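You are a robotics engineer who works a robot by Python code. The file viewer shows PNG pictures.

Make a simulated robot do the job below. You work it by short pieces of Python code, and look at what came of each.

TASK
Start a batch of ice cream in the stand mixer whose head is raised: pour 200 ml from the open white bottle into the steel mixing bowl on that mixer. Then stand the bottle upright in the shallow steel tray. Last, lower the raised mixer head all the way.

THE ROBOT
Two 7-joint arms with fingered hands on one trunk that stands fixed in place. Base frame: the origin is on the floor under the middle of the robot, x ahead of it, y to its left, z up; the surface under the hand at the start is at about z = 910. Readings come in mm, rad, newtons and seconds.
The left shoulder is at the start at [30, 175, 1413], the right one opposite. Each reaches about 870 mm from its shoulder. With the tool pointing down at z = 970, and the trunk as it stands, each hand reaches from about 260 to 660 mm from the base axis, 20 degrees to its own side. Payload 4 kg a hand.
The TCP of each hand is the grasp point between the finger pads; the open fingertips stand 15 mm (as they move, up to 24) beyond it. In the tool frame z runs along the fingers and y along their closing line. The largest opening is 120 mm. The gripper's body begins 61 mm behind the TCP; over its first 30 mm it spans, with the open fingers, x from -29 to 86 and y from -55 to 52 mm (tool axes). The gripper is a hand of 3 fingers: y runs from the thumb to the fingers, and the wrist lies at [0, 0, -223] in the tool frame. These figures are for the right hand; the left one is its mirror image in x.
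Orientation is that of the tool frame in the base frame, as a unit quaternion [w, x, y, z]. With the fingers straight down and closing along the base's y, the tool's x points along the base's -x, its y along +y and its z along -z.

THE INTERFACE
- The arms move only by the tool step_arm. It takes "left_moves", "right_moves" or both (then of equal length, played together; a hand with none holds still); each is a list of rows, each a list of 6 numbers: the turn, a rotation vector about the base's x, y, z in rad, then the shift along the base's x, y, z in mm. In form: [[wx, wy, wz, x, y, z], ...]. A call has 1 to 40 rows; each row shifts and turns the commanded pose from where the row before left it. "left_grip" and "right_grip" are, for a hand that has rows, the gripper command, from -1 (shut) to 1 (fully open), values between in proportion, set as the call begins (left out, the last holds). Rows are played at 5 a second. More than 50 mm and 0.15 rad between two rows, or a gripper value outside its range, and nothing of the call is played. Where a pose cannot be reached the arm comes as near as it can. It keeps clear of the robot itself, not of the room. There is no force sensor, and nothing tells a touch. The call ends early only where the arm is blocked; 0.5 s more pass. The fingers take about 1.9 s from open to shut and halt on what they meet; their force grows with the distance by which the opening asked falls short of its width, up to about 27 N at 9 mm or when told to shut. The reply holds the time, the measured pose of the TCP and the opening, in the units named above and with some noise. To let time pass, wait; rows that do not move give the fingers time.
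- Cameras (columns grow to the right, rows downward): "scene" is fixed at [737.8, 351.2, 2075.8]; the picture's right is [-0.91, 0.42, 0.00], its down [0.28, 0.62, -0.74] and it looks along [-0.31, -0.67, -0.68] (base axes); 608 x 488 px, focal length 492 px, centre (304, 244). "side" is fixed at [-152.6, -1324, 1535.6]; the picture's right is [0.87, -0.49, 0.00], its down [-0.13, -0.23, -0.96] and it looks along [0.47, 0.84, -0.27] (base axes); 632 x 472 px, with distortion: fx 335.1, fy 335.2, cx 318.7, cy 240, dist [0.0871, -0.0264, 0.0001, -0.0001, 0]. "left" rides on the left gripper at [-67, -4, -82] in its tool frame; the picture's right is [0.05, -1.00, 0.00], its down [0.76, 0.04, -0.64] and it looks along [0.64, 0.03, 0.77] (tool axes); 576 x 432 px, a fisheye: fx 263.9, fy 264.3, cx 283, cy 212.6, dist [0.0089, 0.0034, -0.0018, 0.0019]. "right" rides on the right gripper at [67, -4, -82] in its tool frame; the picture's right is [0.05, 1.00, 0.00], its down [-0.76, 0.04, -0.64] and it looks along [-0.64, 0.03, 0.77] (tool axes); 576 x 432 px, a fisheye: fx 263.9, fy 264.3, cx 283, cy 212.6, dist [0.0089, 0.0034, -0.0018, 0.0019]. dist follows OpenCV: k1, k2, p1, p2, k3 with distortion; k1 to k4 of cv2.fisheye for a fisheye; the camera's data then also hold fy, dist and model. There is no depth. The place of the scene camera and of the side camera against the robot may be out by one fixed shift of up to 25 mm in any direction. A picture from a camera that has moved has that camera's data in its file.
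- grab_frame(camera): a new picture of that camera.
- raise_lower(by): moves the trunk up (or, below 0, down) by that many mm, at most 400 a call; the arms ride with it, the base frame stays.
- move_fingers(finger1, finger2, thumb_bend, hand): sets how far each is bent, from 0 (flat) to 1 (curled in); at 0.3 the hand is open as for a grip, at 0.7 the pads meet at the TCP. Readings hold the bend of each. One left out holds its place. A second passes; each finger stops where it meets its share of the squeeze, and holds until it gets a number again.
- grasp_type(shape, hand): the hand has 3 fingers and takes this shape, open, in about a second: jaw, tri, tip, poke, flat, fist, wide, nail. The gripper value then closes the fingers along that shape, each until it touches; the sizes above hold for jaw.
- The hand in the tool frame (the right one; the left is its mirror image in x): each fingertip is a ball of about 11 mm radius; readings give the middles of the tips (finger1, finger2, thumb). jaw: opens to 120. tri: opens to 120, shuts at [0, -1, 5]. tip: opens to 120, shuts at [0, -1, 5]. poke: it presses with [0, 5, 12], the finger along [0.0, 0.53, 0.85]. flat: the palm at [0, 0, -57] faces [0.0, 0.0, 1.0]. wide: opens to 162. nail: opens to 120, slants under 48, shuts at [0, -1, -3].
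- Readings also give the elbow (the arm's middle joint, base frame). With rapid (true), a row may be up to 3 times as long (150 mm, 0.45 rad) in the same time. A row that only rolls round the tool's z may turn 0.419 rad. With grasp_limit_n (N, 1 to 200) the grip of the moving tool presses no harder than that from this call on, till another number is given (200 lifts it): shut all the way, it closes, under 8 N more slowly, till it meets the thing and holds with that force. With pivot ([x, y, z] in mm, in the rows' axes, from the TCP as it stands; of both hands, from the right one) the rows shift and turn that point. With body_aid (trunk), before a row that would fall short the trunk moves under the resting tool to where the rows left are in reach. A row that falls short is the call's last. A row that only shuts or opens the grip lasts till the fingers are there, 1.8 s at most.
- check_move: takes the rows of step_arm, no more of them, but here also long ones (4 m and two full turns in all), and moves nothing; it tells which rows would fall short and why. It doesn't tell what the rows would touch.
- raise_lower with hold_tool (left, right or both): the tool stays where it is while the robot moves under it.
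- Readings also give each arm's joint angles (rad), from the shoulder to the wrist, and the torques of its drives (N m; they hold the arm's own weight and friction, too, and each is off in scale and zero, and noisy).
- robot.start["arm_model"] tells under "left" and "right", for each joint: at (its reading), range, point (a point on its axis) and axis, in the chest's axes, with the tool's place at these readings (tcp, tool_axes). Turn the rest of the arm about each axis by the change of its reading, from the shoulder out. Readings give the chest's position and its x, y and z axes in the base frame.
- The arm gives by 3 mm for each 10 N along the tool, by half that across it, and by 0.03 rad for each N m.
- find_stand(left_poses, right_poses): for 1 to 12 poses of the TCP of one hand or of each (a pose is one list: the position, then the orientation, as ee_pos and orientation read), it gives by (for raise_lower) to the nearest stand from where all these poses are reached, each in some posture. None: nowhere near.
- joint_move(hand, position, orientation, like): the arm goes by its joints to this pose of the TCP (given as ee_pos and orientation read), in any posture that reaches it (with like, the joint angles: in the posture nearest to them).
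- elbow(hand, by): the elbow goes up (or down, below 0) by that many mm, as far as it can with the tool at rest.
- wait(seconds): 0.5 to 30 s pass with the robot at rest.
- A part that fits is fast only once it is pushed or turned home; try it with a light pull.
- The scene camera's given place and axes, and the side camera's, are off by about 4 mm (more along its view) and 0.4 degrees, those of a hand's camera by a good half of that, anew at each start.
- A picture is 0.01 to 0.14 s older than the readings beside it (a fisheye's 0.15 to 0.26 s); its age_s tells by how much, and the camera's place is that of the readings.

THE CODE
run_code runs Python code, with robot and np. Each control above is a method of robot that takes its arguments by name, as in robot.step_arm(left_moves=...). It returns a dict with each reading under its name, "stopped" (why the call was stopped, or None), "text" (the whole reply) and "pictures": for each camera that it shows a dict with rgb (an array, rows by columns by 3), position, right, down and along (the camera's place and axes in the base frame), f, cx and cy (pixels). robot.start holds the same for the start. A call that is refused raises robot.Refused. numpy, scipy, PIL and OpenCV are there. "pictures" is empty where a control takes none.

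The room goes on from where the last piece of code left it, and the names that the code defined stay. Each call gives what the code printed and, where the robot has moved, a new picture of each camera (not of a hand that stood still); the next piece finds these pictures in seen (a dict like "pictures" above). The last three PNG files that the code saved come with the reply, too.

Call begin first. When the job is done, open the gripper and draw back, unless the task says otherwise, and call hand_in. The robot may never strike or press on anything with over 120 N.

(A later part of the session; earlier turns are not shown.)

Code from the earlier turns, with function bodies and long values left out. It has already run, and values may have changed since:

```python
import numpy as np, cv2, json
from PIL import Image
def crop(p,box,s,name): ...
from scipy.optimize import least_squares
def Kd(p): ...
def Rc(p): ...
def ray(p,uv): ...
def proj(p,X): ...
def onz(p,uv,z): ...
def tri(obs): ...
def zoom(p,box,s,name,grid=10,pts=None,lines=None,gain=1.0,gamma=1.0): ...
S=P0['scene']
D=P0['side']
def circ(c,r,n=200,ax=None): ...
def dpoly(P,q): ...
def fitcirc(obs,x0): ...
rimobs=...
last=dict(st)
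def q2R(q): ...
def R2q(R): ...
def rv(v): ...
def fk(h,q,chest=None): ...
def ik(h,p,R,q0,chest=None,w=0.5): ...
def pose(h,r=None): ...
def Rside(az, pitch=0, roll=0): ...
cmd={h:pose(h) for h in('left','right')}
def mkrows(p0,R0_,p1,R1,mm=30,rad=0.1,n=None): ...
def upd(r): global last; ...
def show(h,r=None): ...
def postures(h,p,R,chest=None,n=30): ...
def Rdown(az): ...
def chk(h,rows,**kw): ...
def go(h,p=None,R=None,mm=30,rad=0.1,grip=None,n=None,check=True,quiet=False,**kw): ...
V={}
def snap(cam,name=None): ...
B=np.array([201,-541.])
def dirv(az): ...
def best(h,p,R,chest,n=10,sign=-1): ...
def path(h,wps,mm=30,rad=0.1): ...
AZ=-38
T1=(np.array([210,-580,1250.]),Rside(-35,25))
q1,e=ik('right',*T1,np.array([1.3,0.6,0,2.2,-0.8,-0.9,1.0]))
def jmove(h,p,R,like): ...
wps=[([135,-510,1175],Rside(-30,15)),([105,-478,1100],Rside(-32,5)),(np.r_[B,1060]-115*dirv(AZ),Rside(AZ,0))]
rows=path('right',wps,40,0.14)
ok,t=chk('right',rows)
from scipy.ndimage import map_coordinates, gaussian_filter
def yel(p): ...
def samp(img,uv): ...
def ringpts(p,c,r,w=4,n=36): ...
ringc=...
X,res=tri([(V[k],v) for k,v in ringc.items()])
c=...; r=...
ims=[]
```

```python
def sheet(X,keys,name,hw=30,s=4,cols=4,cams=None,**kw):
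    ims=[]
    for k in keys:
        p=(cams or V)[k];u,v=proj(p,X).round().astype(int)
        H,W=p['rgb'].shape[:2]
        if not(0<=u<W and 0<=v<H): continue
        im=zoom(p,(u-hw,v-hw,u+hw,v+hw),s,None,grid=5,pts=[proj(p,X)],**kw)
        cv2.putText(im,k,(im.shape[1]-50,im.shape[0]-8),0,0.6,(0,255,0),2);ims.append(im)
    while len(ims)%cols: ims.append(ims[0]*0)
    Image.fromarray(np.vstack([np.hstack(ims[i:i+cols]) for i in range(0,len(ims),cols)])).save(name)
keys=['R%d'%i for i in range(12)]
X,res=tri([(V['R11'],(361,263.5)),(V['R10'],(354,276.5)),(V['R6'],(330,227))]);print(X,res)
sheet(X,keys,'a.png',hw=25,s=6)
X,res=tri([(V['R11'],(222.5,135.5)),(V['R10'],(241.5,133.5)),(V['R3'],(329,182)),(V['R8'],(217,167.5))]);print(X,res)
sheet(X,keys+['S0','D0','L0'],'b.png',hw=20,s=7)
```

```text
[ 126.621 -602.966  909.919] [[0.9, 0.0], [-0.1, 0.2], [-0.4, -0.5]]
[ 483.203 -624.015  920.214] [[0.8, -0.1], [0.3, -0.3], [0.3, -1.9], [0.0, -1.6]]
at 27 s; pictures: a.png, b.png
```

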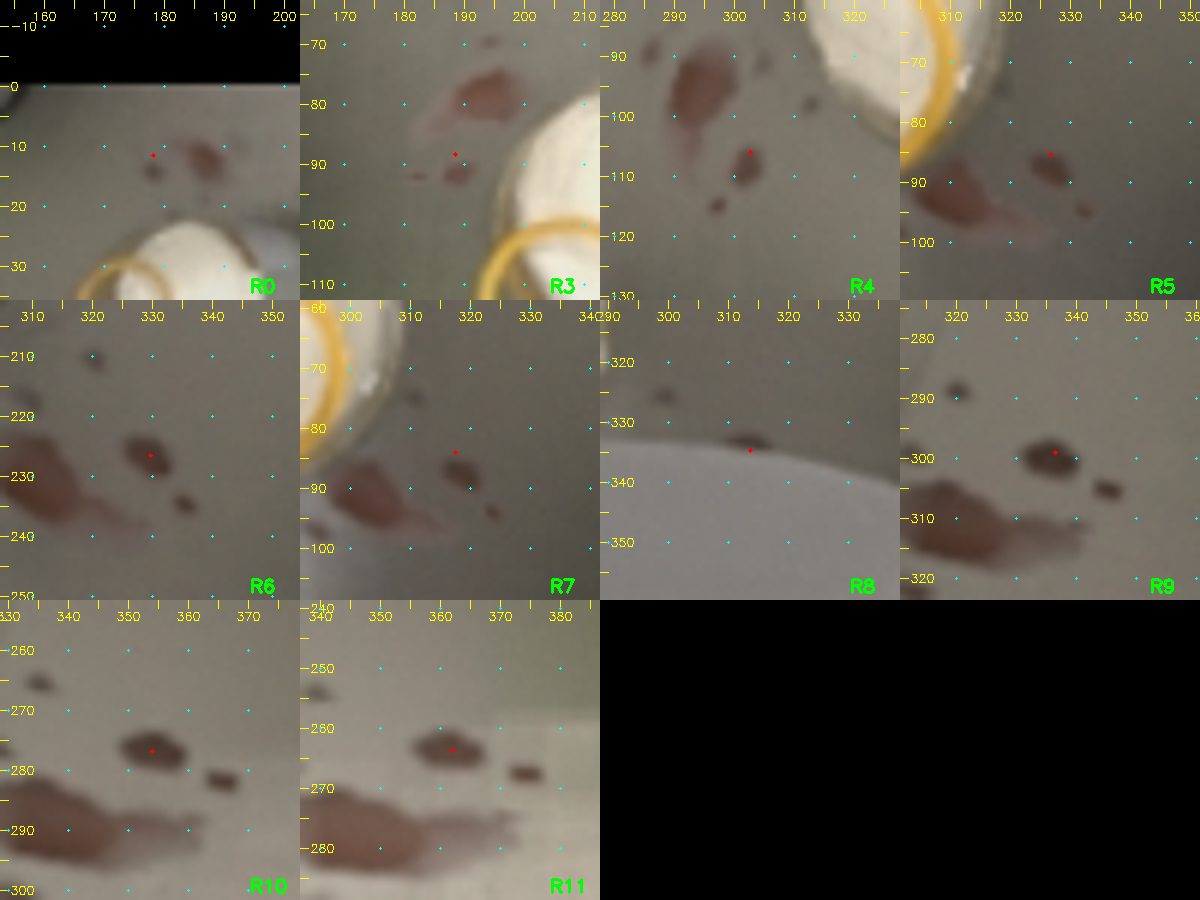

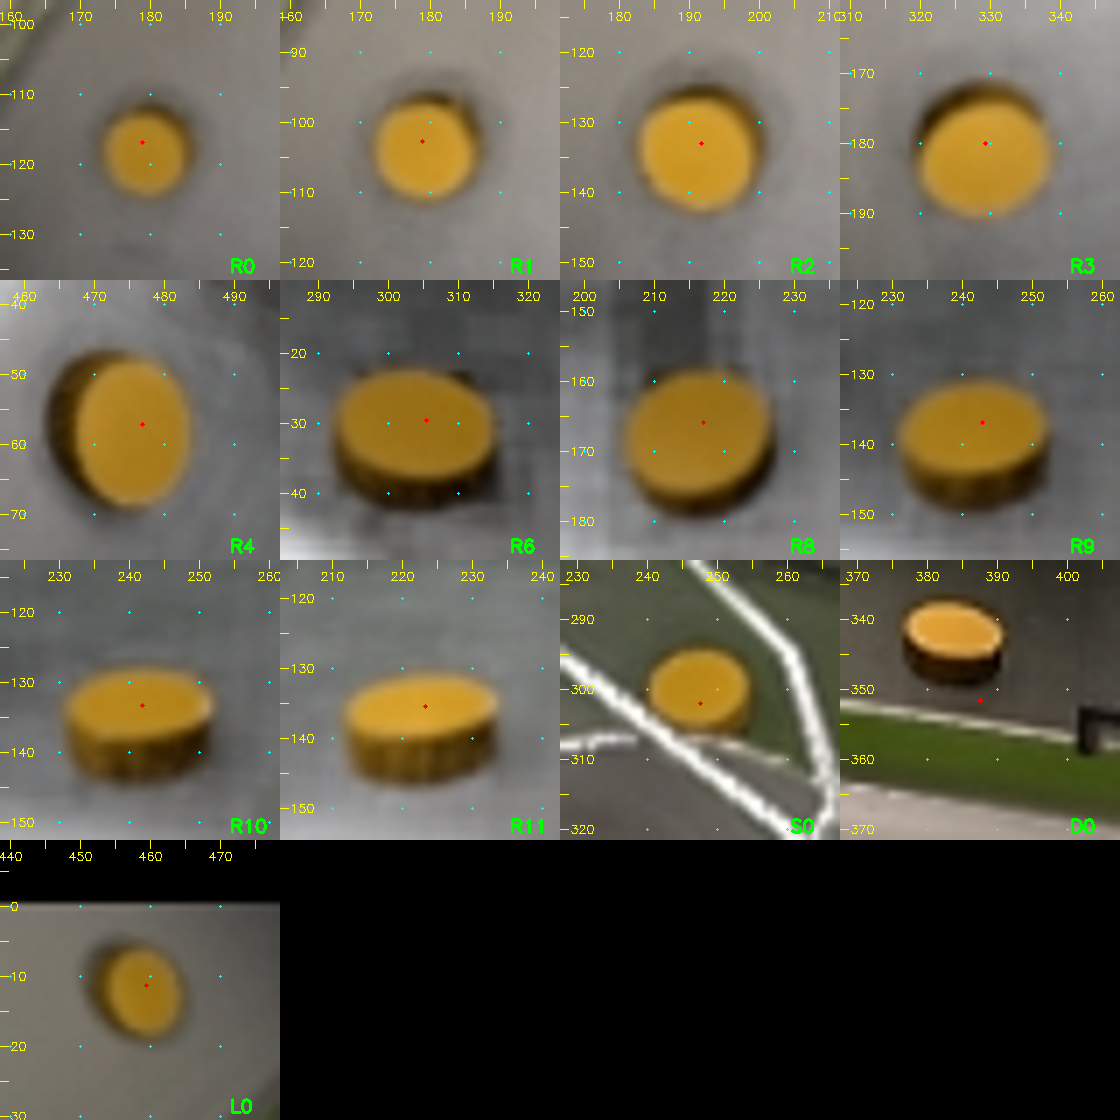

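```python
F={
'spot':{'R0':(178.1,14.2),'R3':(189,91.5),'R4':(302.4,108.2),'R5':(327,87.7),'R6':(329.3,226.8),'R7':(318.7,87.6),'R9':(335.7,300.2),'R10':(354.2,276.6),'R11':(361.4,263.6)},
'spot2':{'R3':(182,91.9),'R4':(297.2,114.9),'R5':(332.5,95),'R6':(335.5,234.7),'R7':(323.7,93.9),'R9':(345.4,305.4),'R10':(365.5,281.6),'R11':(374.2,267.5)},
'spot3':{'R3':(194.2,69.6),'R4':(305,91),'R6':(320.3,210.6),'R7':(310.8,75),'R8':(299.5,325.7),'R9':(320.3,288.7),'R10':(335.2,265.2),'R11':(339.3,254)},
'cap':{'R0':(179.2,118.6),'R1':(179.2,103.9),'R2':(190.9,134.5),'R3':(329.1,182.3),'R4':(475.6,58.4),'R6':(303.9,30),'R8':(216.1,167.3),'R9':(241.5,136.6),'R10':(241.4,133.2),'R11':(222.7,135.3),'S0':(247.3,299.7),'D0':(383.8,341.7),'L0':(459.2,12.3)},
'bj':{'S0':(211.5,283.5),'R0':(250,244),'R1':(272,257.5),'R2':(338.5,327.5)},
'b1':{'S0':(240,275),'R0':(241.5,217.5),'R1':(261.3,225.5),'R2':(323.5,294.5)},
'b2':{'S0':(260.5,294.5),'R0':(262.5,198.5),'R1':(289.5,200),'R2':(357,257.5)},
'b3':{'S0':(267.5,316),'R0':(282.5,195),'R1':(314.5,195),'R2':(385.5,245)},
'b4':{'S0':(260.5,329),'R0':(292,204.5),'R1':(325.5,207.5)},
'b6':{'S0':(210.5,314.5),'R0':(276.5,246),'R1':(304.5,259)},
'htip':{'S0':(185,202),'D0':(385,147)},
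}
# ring points by local fit per view
def ringlocal(p,c,r):
    c=np.array(c,float)
    best=None
    Y=gaussian_filter(yel(p),0.8)
    P=proj(p,circ(c,r,60))
    for du in np.arange(-8,8.1,.5):
        for dv in np.arange(-8,8.1,.5):
            s=samp(Y,P+[du,dv]).mean()
            if best is None or s>best[0]: best=(s,du,dv)
    P=P[:-1]+best[1:]
    Y=yel(p)
    T=np.roll(P,-1,0)-np.roll(P,1,0);N=np.c_[T[:,1],-T[:,0]];N/=np.linalg.norm(N,axis=1)[:,None]
    s=np.linspace(-4,4,33);out=[]
    for a,b in zip(P,N):
        y=samp(Y,a+s[:,None]*b)
        if y.max()<0.2 or y[0]>0.5*y.max() or y[-1]>0.5*y.max(): continue
        ww=np.clip(y-0.5*y.max(),0,None); out.append(a+b*(ww*s).sum()/ww.sum())
    return np.array(out)
RP={k:ringlocal(V[k],[196,-550,1090.5],20.3)[::2] for k in ['R2','R3','R4','R5','R6','R7','R8','R9','R10']}
F['ringc']={'S0':(344,247.5),'D0':(291.5,304.5),'L0':(458.4,103.6),'R0':(173,37),'R11':(296.8,77.3)}
def corr(p,d,extra=None):
    # d: rot(3, camera axes), trans(3, camera axes)
    q=dict(p);Rm=Rc(p);d=np.array(d,float)
    if extra is not None: d=d+extra
    Rn=rv(d[:3]).T@Rm
    q['right'],q['down'],q['along']=Rn;q['position']=p['position']+d[3:]@Rm
    return q
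def cdist(p,c,r,pts):
    P=proj(p,circ(c,r,73));a=P[:-1];d=P[1:]-a
    w=pts[:,None,:]-a[None];t=np.clip((w*d).sum(2)/(d*d).sum(1),0,1)
    e=w-t[...,None]*d;n=np.linalg.norm(e,axis=2);i=n.argmin(1);j=np.arange(len(pts))
    return n[j,i]*np.sign(e[j,i,0]*d[i,1]-e[j,i,1]*d[i,0])
def bundle(F,RP):
    fk_=list(F);vk=sorted({k for f in F.values() for k in f}|set(RP));hv=[k for k in vk if k[0] in'RL']
    X0=np.array([tri([(V[k],v) for k,v in F[f].items()])[0] for f in fk_])
    x0=np.r_[np.zeros(24),np.zeros(6*len(hv)),X0.ravel(),20.3]
    def un(x):
        M=dict(zip('RLSD',x[:24].reshape(4,6)));E=dict(zip(hv,x[24:24+6*len(hv)].reshape(-1,6)))
        X=dict(zip(fk_,x[24+6*len(hv):-1].reshape(-1,3)));return M,E,X,x[-1]
    def f(x):
        M,E,X,r=un(x);C={k:corr(V[k],M[k[0]],E.get(k)) for k in vk};o=[]
        for n in fk_:
            for k,uv in F[n].items(): o+=list((proj(C[k],X[n])-uv)/0.4)
        for k,pts in RP.items():
            if len(pts): o+=list(cdist(C[k],X['ringc'],r,pts)/0.8)
        for k in 'RL': o+=list(M[k][:3]/0.005)+list(M[k][3:]/2.5)
        for k in 'SD': o+=list(M[k][:3]/0.007)+list(M[k][3:]/15)
        sh=[M[k][3:]@Rc(V[k+'0']) for k in 'SD'];o+=list((sh[0]-sh[1])/7)
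        for e in E.values(): o+=list(e[:3]/0.0012)+list(e[3:]/0.4)
        return np.array(o)
    r=least_squares(f,x0,loss='soft_l1',x_scale='jac');print('rms',np.sqrt((r.fun**2).mean()))
    return un(r.x)
MM,EE,XX,rr=bundle(F,RP)
for k in MM: print(k,MM[k][:3]*57.3,MM[k][3:], MM[k][3:]@Rc(V[k+'0']))
C={k:corr(V[k],MM[k[0]],EE.get(k)) for k in V}
for n in XX: print(n,XX[n],{k:np.round(proj(C[k],XX[n])-uv,1).tolist() for k,uv in F[n].items()})
print(rr)
```

```text
rms 3.1374502596893636
R [ 0.218 -0.06   0.03 ] [ 0.901 -1.278 -3.173] [-3.067  0.733  1.603]
L [-0.017  0.137  0.019] [ 0.181  0.871 -0.652] [-0.257 -0.169  1.059]
S [ 0.049  0.137 -0.002] [-0.89   6.338 11.182] [ -0.826  -3.952 -12.235]
D [-0.407  0.187 -0.032] [ 0.993 13.038 -5.814] [ -3.57   -8.423 -11.005]
spot [ 126.787 -603.808  911.848] {'R0': [-0.1, -0.2], 'R3': [-0.2, -0.1], 'R4': [-0.4, 0.2], 'R5': [-0.1, 0.3], 'R6': [0.3, -0.1], 'R7': [-0.1, -0.7], 'R9': [0.1, -0.3], 'R10': [-0.2, 0.0], 'R11': [-0.2, 0.1]}
spot2 [ 113.36  -611.081  912.334] {'R3': [-0.5, -0.2], 'R4': [-0.3, 0.0], 'R5': [-0.1, -0.0], 'R6': [0.2, 0.2], 'R7': [0.2, -0.4], 'R9': [-0.2, -0.4], 'R10': [-0.1, -0.1], 'R11': [0.0, 0.0]}
spot3 [ 151.456 -592.893  913.714] {'R3': [7.3, 22.8], 'R4': [7.2, 6.9], 'R6': [0.0, 0.6], 'R7': [-0.6, -0.2], 'R8': [0.0, 0.8], 'R9': [-0.1, 0.2], 'R10': [-0.0, 0.1], 'R11': [0.0, -0.2]}
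cap [ 479.449 -621.228  927.71 ] {'R0': [0.1, 0.1], 'R1': [-0.1, 0.2], 'R2': [0.3, -0.2], 'R3': [0.2, -0.2], 'R4': [0.1, 0.0], 'R6': [0.1, -0.0], 'R8': [-0.1, 0.1], 'R9': [0.2, 1.3], 'R10': [0.0, -0.2], 'R11': [-0.0, -0.2], 'S0': [0.2, -0.3], 'D0': [0.2, 0.1], 'L0': [-0.0, -0.2]}
bj [ 625.037 -334.982 1344.837] {'S0': [-0.1, -0.2], 'R0': [-0.0, -0.4], 'R1': [-0.2, 0.7], 'R2': [0.3, -0.3]}
b1 [ 564.351 -354.491 1324.271] {'S0': [-1.9, -0.1], 'R0': [-0.3, -0.2], 'R1': [-0.1, -1.1], 'R2': [0.7, 0.2]}
b2 [ 533.308 -309.156 1294.197] {'S0': [0.3, 0.3], 'R0': [0.1, 0.1], 'R1': [0.1, -0.5], 'R2': [-0.2, 0.7]}
b3 [ 535.517 -264.955 1275.374] {'S0': [0.5, 0.1], 'R0': [0.0, 0.2], 'R1': [0.1, 0.1], 'R2': [-0.3, 0.0]}
b4 [ 561.487 -241.337 1275.174] {'S0': [-0.2, -0.1], 'R0': [0.1, 0.1], 'R1': [0.1, -0.3]}
b6 [ 647.244 -273.861 1326.979] {'S0': [0.1, 0.1], 'R0': [-0.1, -0.4], 'R1': [-0.0, 0.6]}
htip [ 636.259 -390.371 1512.779] {'S0': [-0.0, -0.0], 'D0': [-0.0, 0.0]}
ringc [ 196.77  -550.448 1093.089] {'S0': [-0.2, 0.2], 'D0': [-0.2, -0.1], 'L0': [0.1, 0.2], 'R0': [0.1, 0.0], 'R11': [0.2, 0.0]}
19.412176346639566
at 27 s; pictures: none, as the robot has not moved
```

```python
for k in('R3','R4'):F['spot3'].pop(k)
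F['cap'].pop('R9')
MM,EE,XX,rr=bundle(F,RP)
for k in MM: print(k,MM[k][:3]*57.3,MM[k][3:], MM[k][3:]@Rc(V[k+'0']))
C={k:corr(V[k],MM[k[0]],EE.get(k)) for k in V}
for n in ('spot','spot2','spot3','cap','ringc','htip'): print(n,XX[n])
print(rr)
def edgepts(p,c,r,ang,w=3,sign=-1,thr=12):
    g=p['rgb'].astype(float).mean(2);out=[]
    for a in np.radians(ang):
        e=np.array([np.cos(a),np.sin(a),0]);t=np.array([-e[1],e[0],0])
        P=proj(p,c+r*e);T=proj(p,c+r*e+t*.5)-P;N=np.array([T[1],-T[0]])/np.linalg.norm(T)
        if N@(P-proj(p,c))<0:N=-N
        s=np.arange(-w,w+.01,.25);y=np.mean([samp(g,P+s[:,None]*N+k*np.array([-N[1],N[0]])) for k in(-1,0,1)],0)
        d=sign*np.gradient(y,s);i=d.argmax()
        if d[i]<thr or i<2 or i>len(s)-3: continue
        ww=np.clip(d-0.5*d[i],0,None)*(abs(s-s[i])<1.5);out.append(P+N*(ww*s).sum()/ww.sum())
    return np.array(out).reshape(-1,2)
def fitc(obs,x0,fix=None):
    r=least_squares(lambda x:np.concatenate([cdist(p,x[:3],x[3],q) for p,q in obs if len(q)]),x0,loss='soft_l1',f_scale=0.4);return r.x,r.fun
x=np.r_[XX['ringc'][:2],1020,33]
lk=['R3','R4','R5','R6','R7','R8','R9','R10','R11']
x,_=fitcirc([(C['R11'],[(250,166),(260,154.5),(285,149),(310,152.5),(326,161.5),(262,182)]),(C['R10'],[(256,191),(265,176),(290,169),(315,175),(328,189),(265,208)]),(C['R4'],[(312,78),(335,52.5),(361,70)])],x);print(x)
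for it in range(2):
    LP={k:edgepts(C[k],x[:3],x[3],np.arange(-75,100,5),w=3) for k in lk}
    x,f=fitc([(C[k],LP[k]) for k in lk],x);print(x,np.median(abs(f)),{k:len(v) for k,v in LP.items()})
liq0=x
ims=[]
for k in lk:
    u,v=proj(C[k],x[:3]).round().astype(int)
    ims.append(zoom(C[k],(u-48,v-48,u+48,v+48),4,None,grid=0,lines=[proj(C[k],circ(x[:3],x[3])),proj(C[k],circ(XX['ringc'],rr))]))
Image.fromarray(np.vstack([np.hstack(ims[i*3:i*3+3]) for i in range(3)])).save('a.png')
```

```text
rms 0.5712573972061994
R [ 0.293 -0.081  0.014] [ 1.106 -0.862 -2.969] [-2.629  0.963  1.715]
L [-0.027  0.134  0.022] [ 0.234  0.813 -0.59 ] [-0.255 -0.222  0.974]
S [ 0.069  0.152 -0.01 ] [-1.142  6.869 11.982] [ -0.691  -4.265 -13.168]
D [-0.372  0.171 -0.035] [ 1.153 13.939 -5.408] [ -3.357  -8.37  -11.982]
spot [ 126.808 -603.844  911.885]
spot2 [ 113.422 -611.131  912.281]
spot3 [ 152.166 -593.848  912.348]
cap [ 479.108 -621.158  927.762]
ringc [ 196.668 -550.581 1092.891]
htip [ 636.198 -390.097 1512.538]
19.418482081321187
[ 196.318 -550.543 1015.129   35.245]
[ 196.07  -550.334 1015.061   35.318] 0.1751410630995267 {'R3': 35, 'R4': 34, 'R5': 35, 'R6': 33, 'R7': 35, 'R8': 35, 'R9': 32, 'R10': 35, 'R11': 35}
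[ 196.042 -550.348 1015.062   35.33 ] 0.1707163041156125 {'R3': 35, 'R4': 34, 'R5': 35, 'R6': 33, 'R7': 35, 'R8': 34, 'R9': 32, 'R10': 35, 'R11': 35}
at 27 s; pictures: a.png
```

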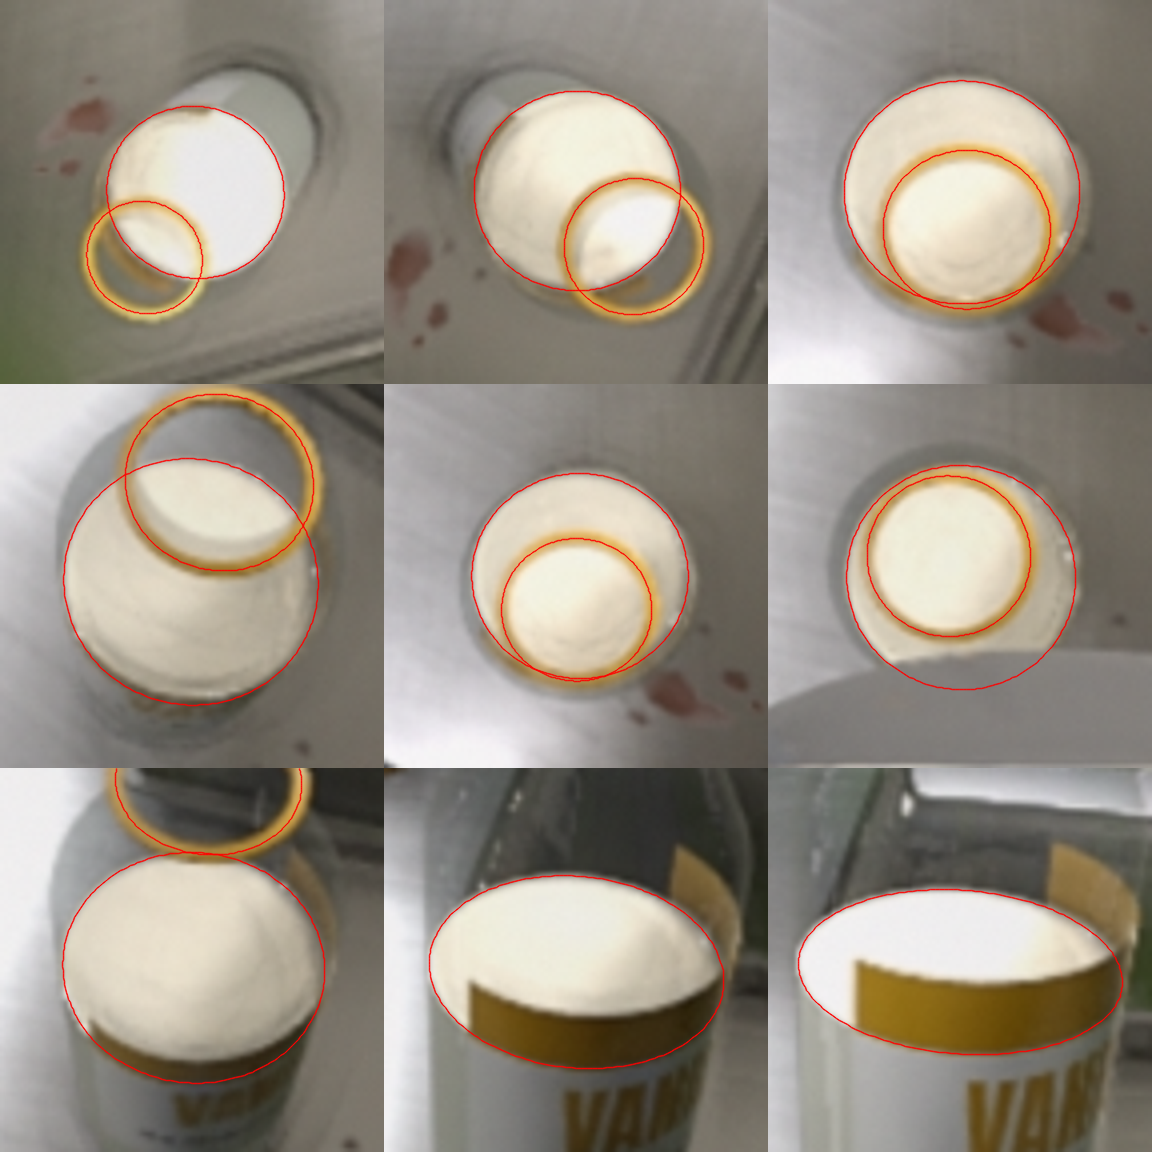

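```python
B=np.array([196.3,-550.45])
def sil(p,uv,Bc=None):
    Bc=B if Bc is None else Bc
    v=ray(p,uv);o=p['position'];t=((Bc-o[:2])@v[:2])/(v[:2]@v[:2]);X=o+t*v
    return np.linalg.norm(X[:2]-Bc),X[2]
zoom(C['R11'],(240,40,350,170),8,'a.png',grid=5,gamma=0.7)
zoom(C['R11'],(240,140,350,285),7.5,'b.png',grid=5,gamma=0.9)
for uv in [(273.3,55),(273.3,70),(324,58),(323,72),(273,84),(262,104),(254,125),(251,140),(320,85),(330,108),(335,130),(335,155),(249.5,175),(251,230)]: print(uv,np.round(sil(C['R11'],uv),1))
```

```text
(273.3, 55) [  18.3 1109.2]
(273.3, 70) [  17.8 1097.8]
(324, 58) [  18.1 1109.7]
(323, 72) [  18.4 1099.1]
(273, 84) [  17.7 1086.9]
(262, 104) [  25.5 1071. ]
(254, 125) [  31.6 1053.8]
(251, 140) [  34.1 1040.9]
(320, 85) [  17.3 1088.8]
(330, 108) [  26.7 1072. ]
(335, 130) [  32.9 1054.9]
(335, 155) [  36.1 1033.4]
(249.5, 175) [  35.9 1007.6]
(251, 230) [ 36.4 941.5]
at 27 s; pictures: a.png, b.png
```

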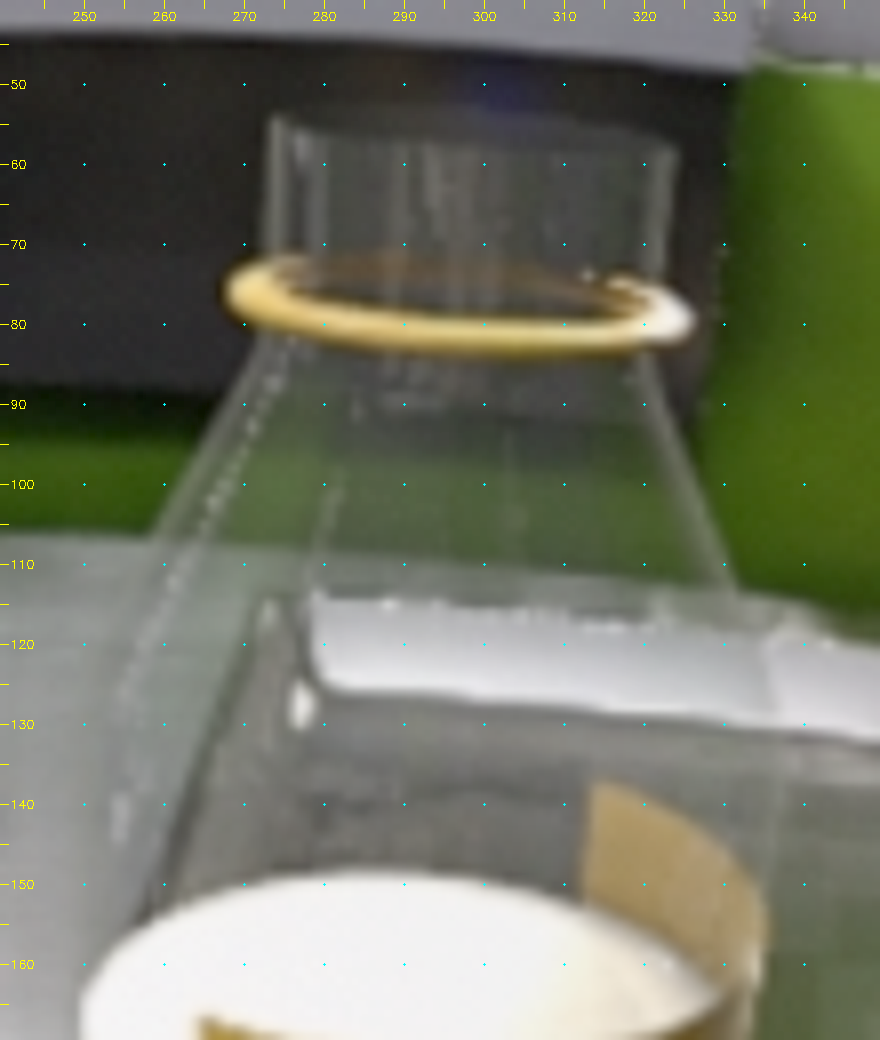

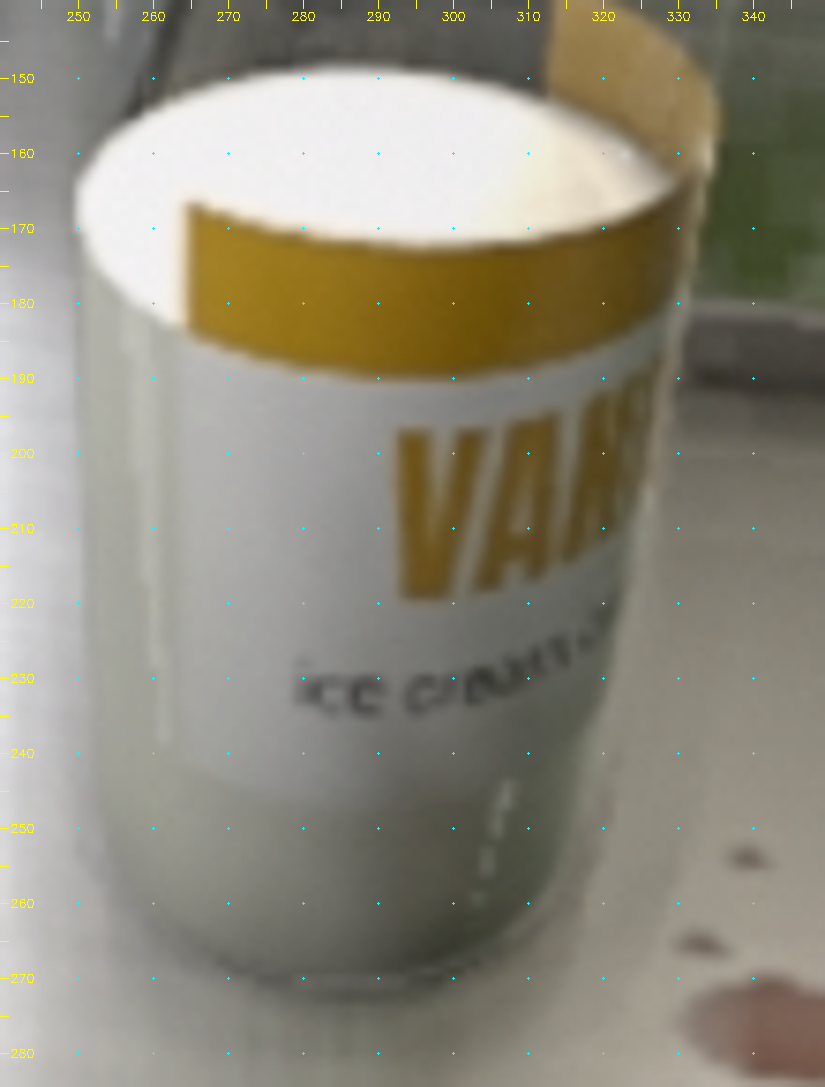

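```python
ZT=912.
prof_h=np.array([1.5,4,8,124,143,160,177,197.5]);prof_r=np.array([31,34,35.4,35.4,32.2,25.5,17.2,17.2])
hh=np.arange(1.5,197.5,0.25)+.125;rh=np.interp(hh,prof_h,prof_r)
def seg(r,d):
    # area of disc with coordinate toward the low side > d
    u=np.clip(d/r,-1,1);return r*r*(np.arccos(u)-u*np.sqrt(1-u*u))
def vol(th,head=0):
    t=np.radians(th)
    # height of point = h cos t - s sin t ; lip: h=197.5,s=17.2
    lev=197.5*np.cos(t)-17.2*np.sin(t)+head
    d=(hh*np.cos(t)-lev)/np.sin(t)
    return seg(rh,d).sum()*.25/1000
V0=(np.pi*rh**2*(hh<1015.06-ZT)).sum()*.25/1000;print('V0',V0)
for th in range(70,96,1): print(th,round(vol(th),1),round(V0-vol(th),1),'| head2',round(V0-vol(th,2),1),'head4',round(V0-vol(th,4),1))
rim=[(C['S0'],rimobs[0][1]),(C['D0'],rimobs[1][1]),(C['R0'],rimobs[2][1]),
(C['R1'],[(235,180),(243,157),(262,146),(284,143),(305,147),(325,163),(332,182),(327,202),(300,222),(270,221),(245,205)]),
(C['R2'],[(276,222),(280,207),(300,185),(340,175),(370,184),(390,202),(392,222),(360,259),(320,263),(290,252)])]
bowl,f=fitcirc(rim,[607,-309,1170,110]);print(bowl,f)
tr={'t1':{'R3':(188.5,157),'R4':(357,159),'R6':(408,176),'R8':(358,262),'R11':(389,184)},
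't2':{'R3':(278,133),'R4':(401,63),'R6':(301,102),'R8':(244,244)},
't3':{'R3':(301,229),'R4':(494,121),'R6':(371,20),'R8':(269,129)},
't4':{'R3':(229,241),'R6':(454,77),'R8':(361,142),'R11':(358,118)}}
TR={}
for n,o in tr.items():
    TR[n],res=tri([(C[k],v) for k,v in o.items()]);print(n,TR[n],res)
print(np.mean(list(TR.values()),0))
```

```text
V0 397.44191909328214
70 514.7 -117.2 | head2 -131.6 head4 -145.4
71 503.8 -106.4 | head2 -121.7 head4 -136.3
72 491.8 -94.3 | head2 -110.7 head4 -126.3
73 478.2 -80.8 | head2 -98.3 head4 -115.0
74 463.0 -65.5 | head2 -84.3 head4 -102.2
75 445.7 -48.3 | head2 -68.4 head4 -87.8
76 426.6 -29.1 | head2 -50.4 head4 -71.2
77 406.1 -8.7 | head2 -30.8 head4 -52.6
78 384.7 12.7 | head2 -10.0 head4 -32.5
79 362.7 34.8 | head2 11.7 head4 -11.4
80 340.2 57.3 | head2 33.9 head4 10.5
81 317.4 80.1 | head2 56.6 head4 32.9
82 294.4 103.0 | head2 79.5 head4 55.6
83 271.4 126.0 | head2 102.5 head4 78.6
84 248.5 148.9 | head2 125.6 head4 101.8
85 225.8 171.7 | head2 148.6 head4 124.9
86 203.3 194.2 | head2 171.3 head4 147.9
87 181.2 216.3 | head2 193.8 head4 170.7
88 159.6 237.9 | head2 215.9 head4 193.1
89 138.6 258.9 | head2 237.5 head4 215.2
90 118.3 279.1 | head2 258.5 head4 236.8
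91 98.9 298.5 | head2 278.8 head4 257.7
92 80.6 316.9 | head2 298.1 head4 277.8
93 63.5 333.9 | head2 316.3 head4 297.0
94 48.0 349.4 | head2 333.2 head4 315.1
95 34.6 362.8 | head2 348.4 head4 331.8
[ 604.91  -315.022 1154.942  109.962] [0.8 0.4 0.1 0.1 0.4 2.4 0.  1.5 0.3 0.1 0.3 0.6 0.9 0.2 0.5 0.2 0.4 1.8 1.1 1.  0.1 0.1 0.3 0.7 0.1 0.7 0.9 0.3 0.2 0.1 0.1 0.6 0.1 2.7 1.1 0.1 0.  0.5 0.2
 0.2 0.5 1.3 2.1 0.3 0.5 1.6 0.4 3.2 0.7 0.4 2.3 0.6 0.6]
t1 [ 184.033 -730.005  938.332] [[-2.2, 1.6], [0.5, -0.0], [-2.6, 0.7], [-0.7, -0.8], [-0.6, 0.5]]
t2 [ 322.355 -589.608  921.435] [[-1.0, 0.5], [-0.2, 0.2], [-0.0, 2.3], [-2.4, -2.1]]
t3 [ 496.448 -755.118  944.843] [[0.3, -0.9], [-0.2, -0.3], [0.9, -0.8], [0.4, -0.2]]
t4 [ 366.22  -891.195  951.357] [[-0.1, 0.9], [-0.1, -1.3], [-1.4, 1.4], [1.5, 0.5]]
[ 342.264 -741.481  938.992]
at 27 s; pictures: none, as the robot has not moved
```

```python
def snapc(cam,name=None):
    p=snap(cam,name);q=corr(p,MM[{'right':'R','left':'L','scene':'S','side':'D'}[cam]])
    if name:C[name]=q
    return q
HG=85.
go('right',np.r_[B,ZT+HG]-65*dirv(AZ),Rside(AZ),mm=20)
robot.wait(seconds=0.5);snapc('right','R12')
p=C['R12']
zoom(p,(120,0,480,340),3,'a.png',grid=10,lines=[proj(p,circ(liq0[:3],liq0[3])),proj(p,circ(np.r_[B,ZT],36.3))])
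```

```text
t 28.1 right pos [145.0, -509.9, 997.2] q [0.228, 0.668, -0.232, 0.669] w 120.1 bend [0.3, 0.3, 0.3] 
   joints [1.873, 1.504, 0.119, 1.765, -1.251, -1.714, 1.134] elbow [-67.3, -472.9, 1288.3] chest 1410.6 stopped None
   err [-0.1  0.5  0.2] 0.0059
at 29 s; pictures: scene, right, side, a.png
```

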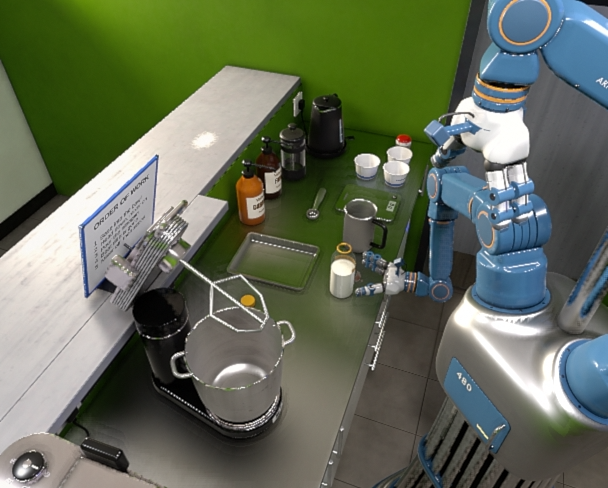

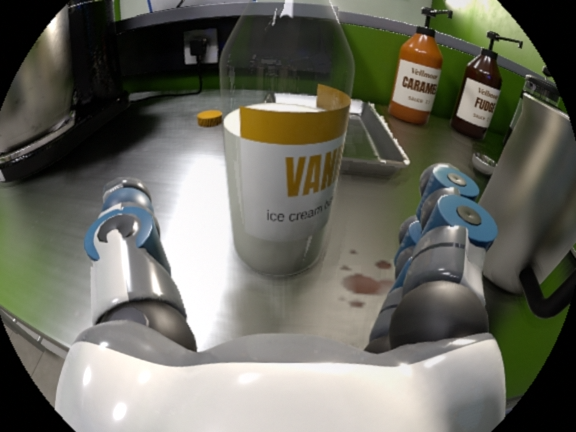

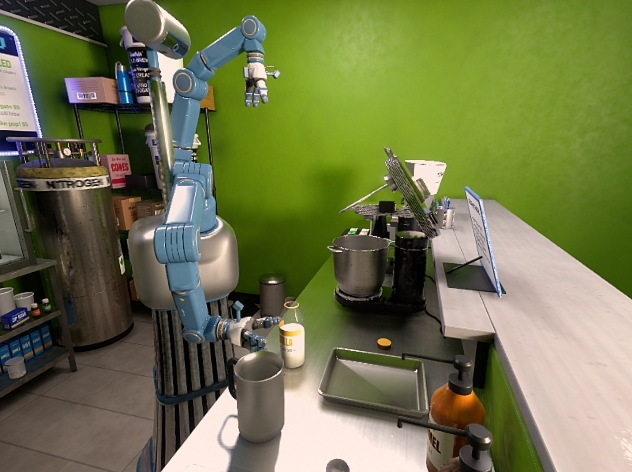

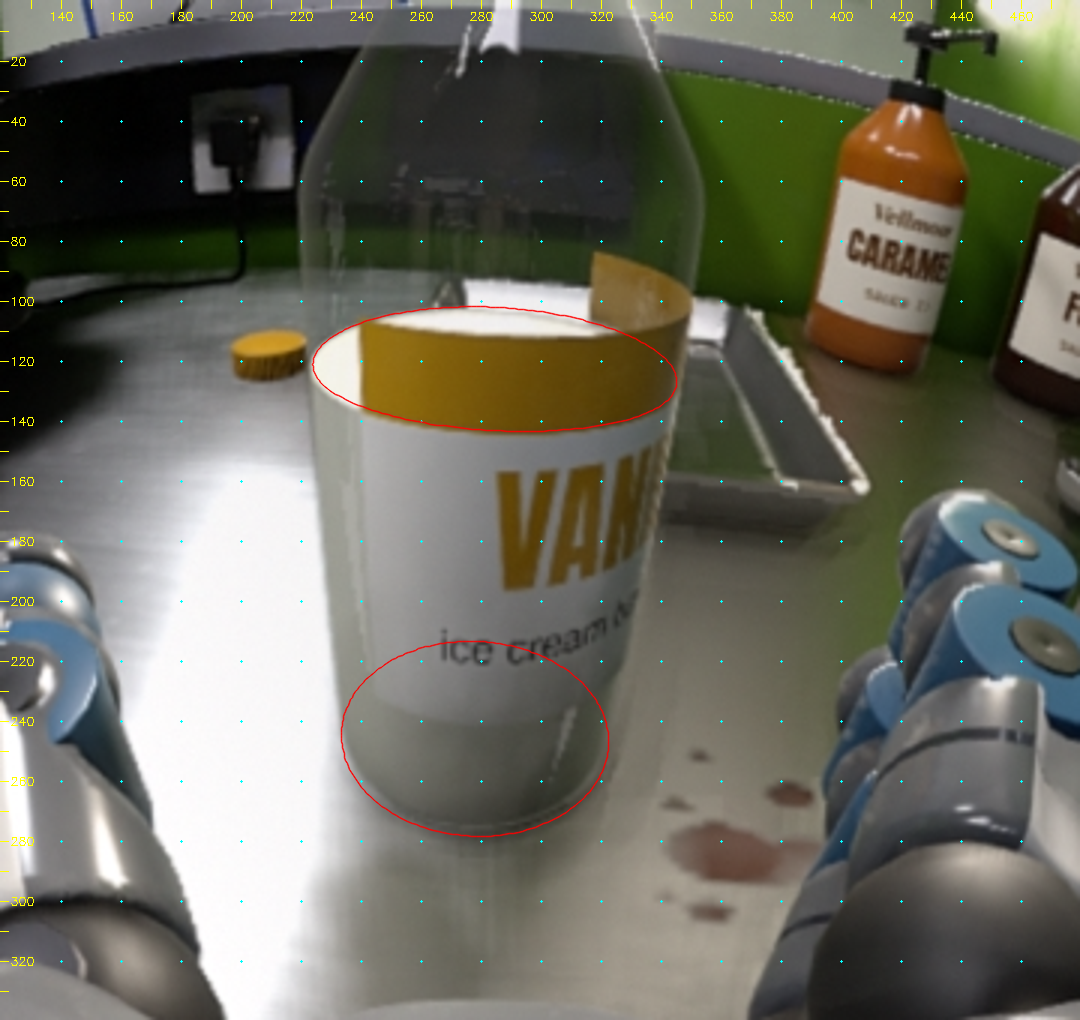

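```python
for uv in [(219,70),(221,55),(228,38),(241,8),(354.5,65),(352,50),(345,35),(332,4),(351,98),(222,120)]: print(uv,np.round(sil(C['R12'],uv),1))
go('right',np.r_[B,ZT+HG]+13*dirv(AZ),Rside(AZ),mm=13)
robot.wait(seconds=0.5);p=snapc('right','R13')
zoom(p,(80,0,500,340),2.6,'a.png',grid=10,lines=[proj(p,circ(liq0[:3],liq0[3])),proj(p,circ(np.r_[B,ZT],36.3))])
print(last['right_joint torques'])
```

```text
(219, 70) [  36.7 1044.8]
(221, 55) [  35.4 1052.8]
(228, 38) [  31.7 1061.8]
(241, 8) [  25.3 1077.8]
(354.5, 65) [  35.4 1051.4]
(352, 50) [  33.1 1059.1]
(345, 35) [  28.6 1066.6]
(332, 4) [  20.5 1082.5]
(351, 98) [  36.1 1033. ]
(222, 120) [  36.3 1015.9]
t 30.3 right pos [207.2, -560.1, 997.2] q [0.229, 0.668, -0.232, 0.669] w 120.1 bend [0.3, 0.3, 0.3] 
   joints [1.77, 1.475, 0.222, 1.677, -1.126, -1.588, 1.19] elbow [-30.7, -483.2, 1295.7] chest 1410.6 stopped None
   err [ 0.7 -1.6  0.2] 0.0046
[0.37, -14.54, 2.08, 1.03, -0.36, -1.2, -0.04]
at 31 s; pictures: scene, right, side, a.png
```

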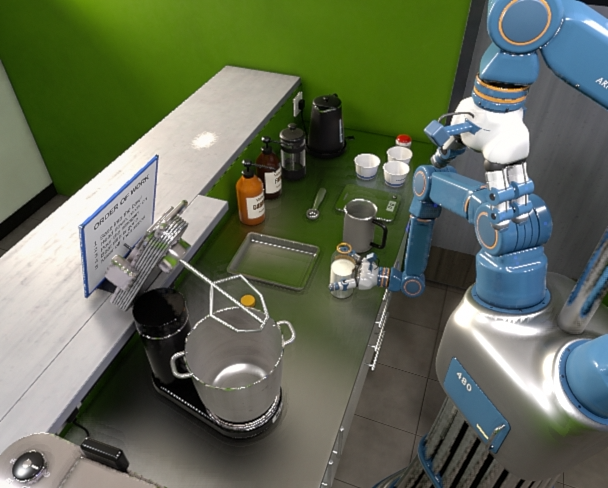

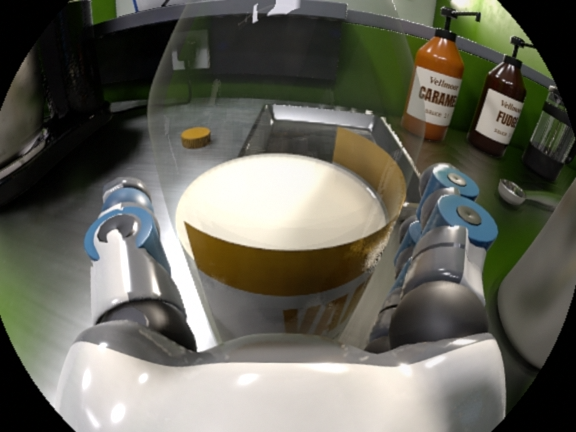

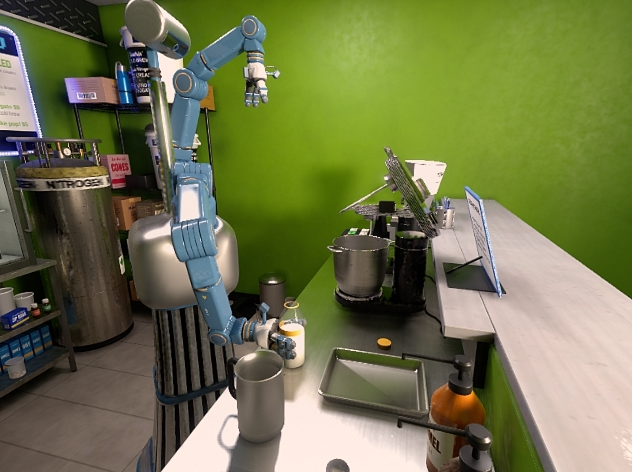

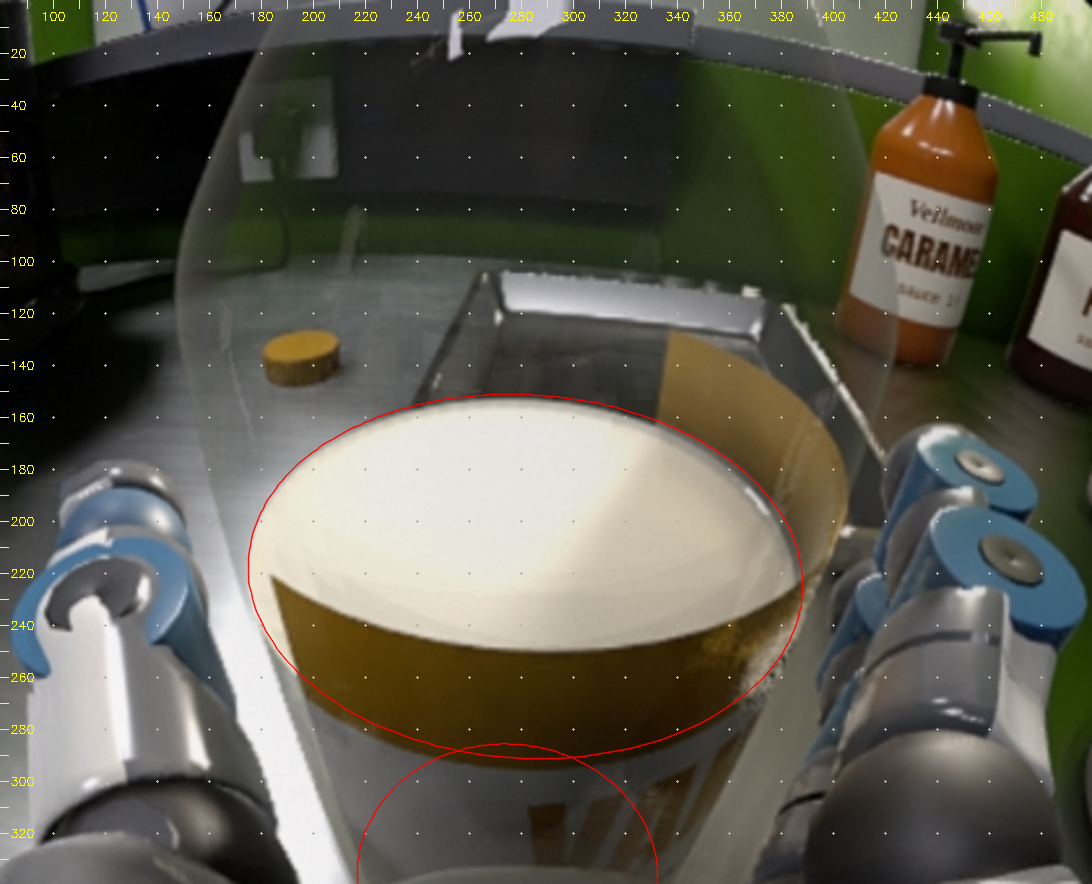

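```python
r=upd(robot.step_arm(right_moves=[[0]*6],right_grip=-1))
r=upd(robot.wait(seconds=1.0));show('right');print(r['right_fingertips'],r['right_joint torques'])
p=snapc('right','R14')
zoom(p,(80,0,500,340),2.6,'a.png',grid=10,lines=[proj(p,circ(liq0[:3],liq0[3])),proj(p,circ(np.r_[B,ZT],36.3))])
```

```text
t 34.9 right pos [206.8, -560.0, 997.3] q [0.23, 0.668, -0.233, 0.668] w 48.8 bend [0.55, 0.55, 0.54] 
   joints [1.772, 1.475, 0.222, 1.679, -1.126, -1.588, 1.19] elbow [-29.6, -483.7, 1295.3] chest 1410.6 stopped None
[[15.0, 33.7, 3.5], [-14.4, 33.8, 4.2], [-0.5, -33.4, 2.1]] [-0.04, -13.33, 1.8, 1.24, -0.61, -1.0, 0.02]
at 35 s; pictures: scene, right, side, a.png
```

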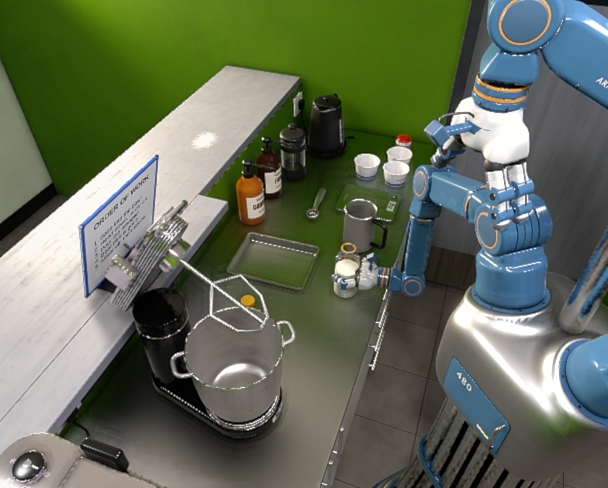

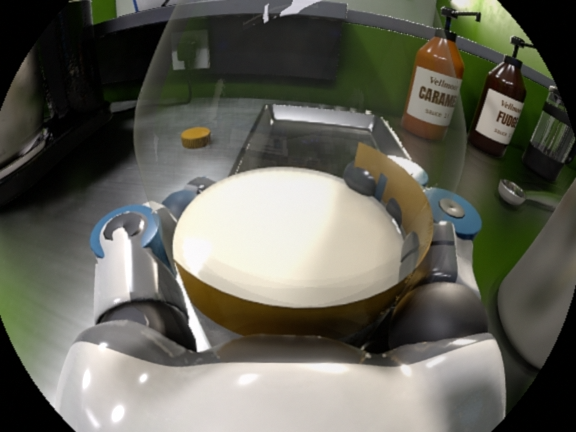

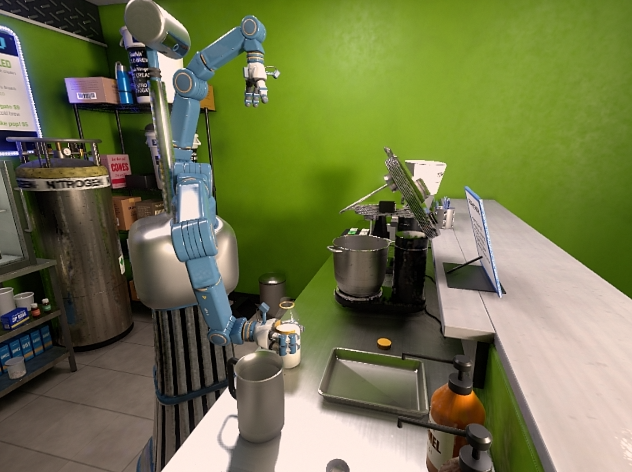

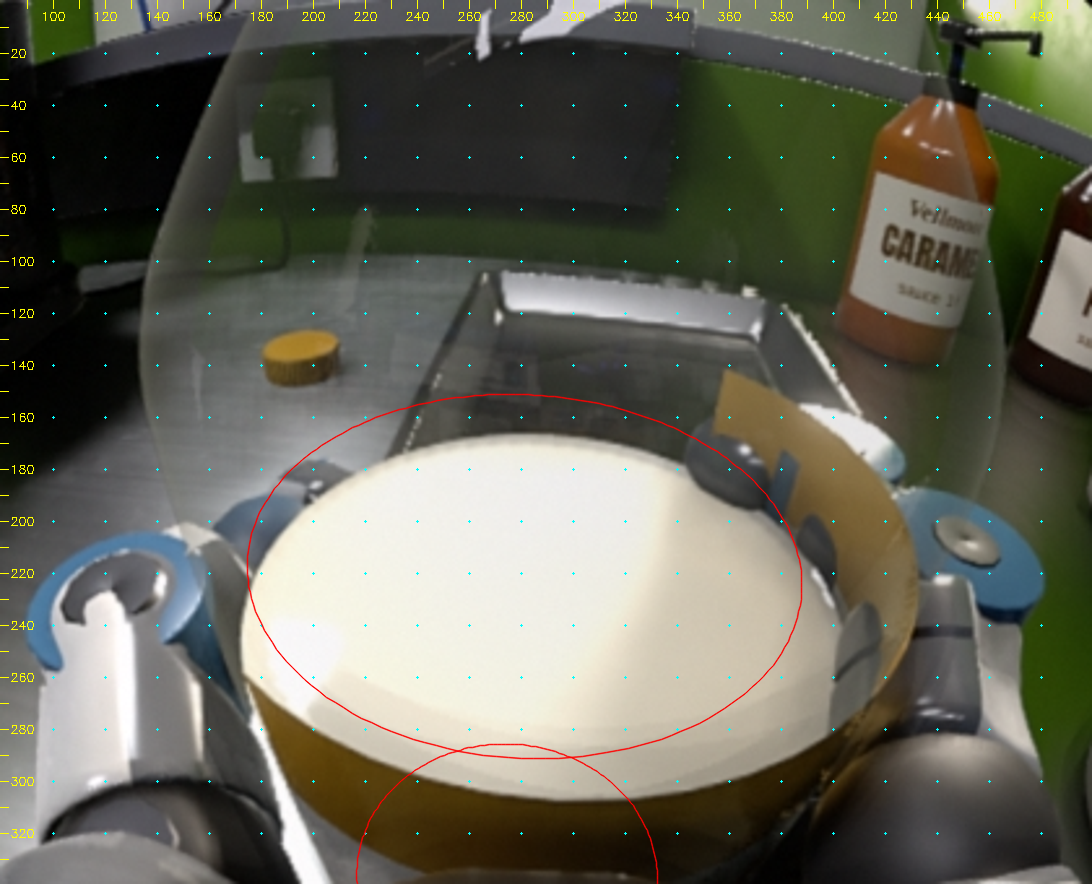

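```python
go('right',cmd['right'][0]+[0,0,25],mm=6)
r=upd(robot.wait(seconds=1.5));print(r['right_fingertips'],r['right_joint torques'])
p=snapc('right','R15');snapc('scene','S15');snapc('side','D15');POSE={'15':pose('right')}
zoom(p,(100,0,500,345),2.8,'a.png',grid=10,gamma=0.8)
a=zoom(C['S15'],(315,225,395,305),7,None,grid=5);b=zoom(C['D15'],(250,285,330,365),7,None,grid=5)
Image.fromarray(np.hstack([a,b])).save('b.png')
for nm,o in {'far top':[('R11',(313.7,137)),('R10',(317.7,162)),('R12',(317.7,83.7)),('R13',(337.5,126))],'near top':[('R11',(264.3,166.3)),('R10',(265.7,195.7)),('R12',(240,106.3)),('R13',(183.5,221))]}.items():
    X,res=tri([(C[k],v) for k,v in o]);d=X[:2]-B;print(nm,X,res,np.linalg.norm(d),np.degrees(np.arctan2(d[1],d[0])),X[2]-ZT)
```

```text
t 36.3 right pos [205.9, -559.9, 1021.0] q [0.23, 0.667, -0.232, 0.669] w 48.0 bend [0.57, 0.56, 0.54] 
   joints [1.782, 1.408, 0.225, 1.772, -1.122, -1.6, 1.168] elbow [-29.7, -489.0, 1315.6] chest 1410.6 stopped None
   err [-0.6 -1.4 -1. ] 0.0048
[[15.6, 31.6, 2.7], [-15.6, 31.2, 3.3], [-0.5, -33.4, 2.1]] [0.0, -15.65, 3.01, 0.83, -0.77, -2.04, 0.0]
far top [ 207.427 -586.472 1030.747] [[-0.1, 0.4], [0.0, 0.0], [-0.0, 0.2], [0.1, -1.2]] 37.70137094429669 -72.83502777234756 118.7473686948947
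near top [ 186.223 -515.152 1031.043] [[-0.3, 0.5], [-0.0, 0.2], [0.0, -0.7], [0.9, -1.3]] 36.70779500805183 105.9332480563694 119.0429829465645
at 38 s; pictures: scene, right, side, a.png, b.png
```

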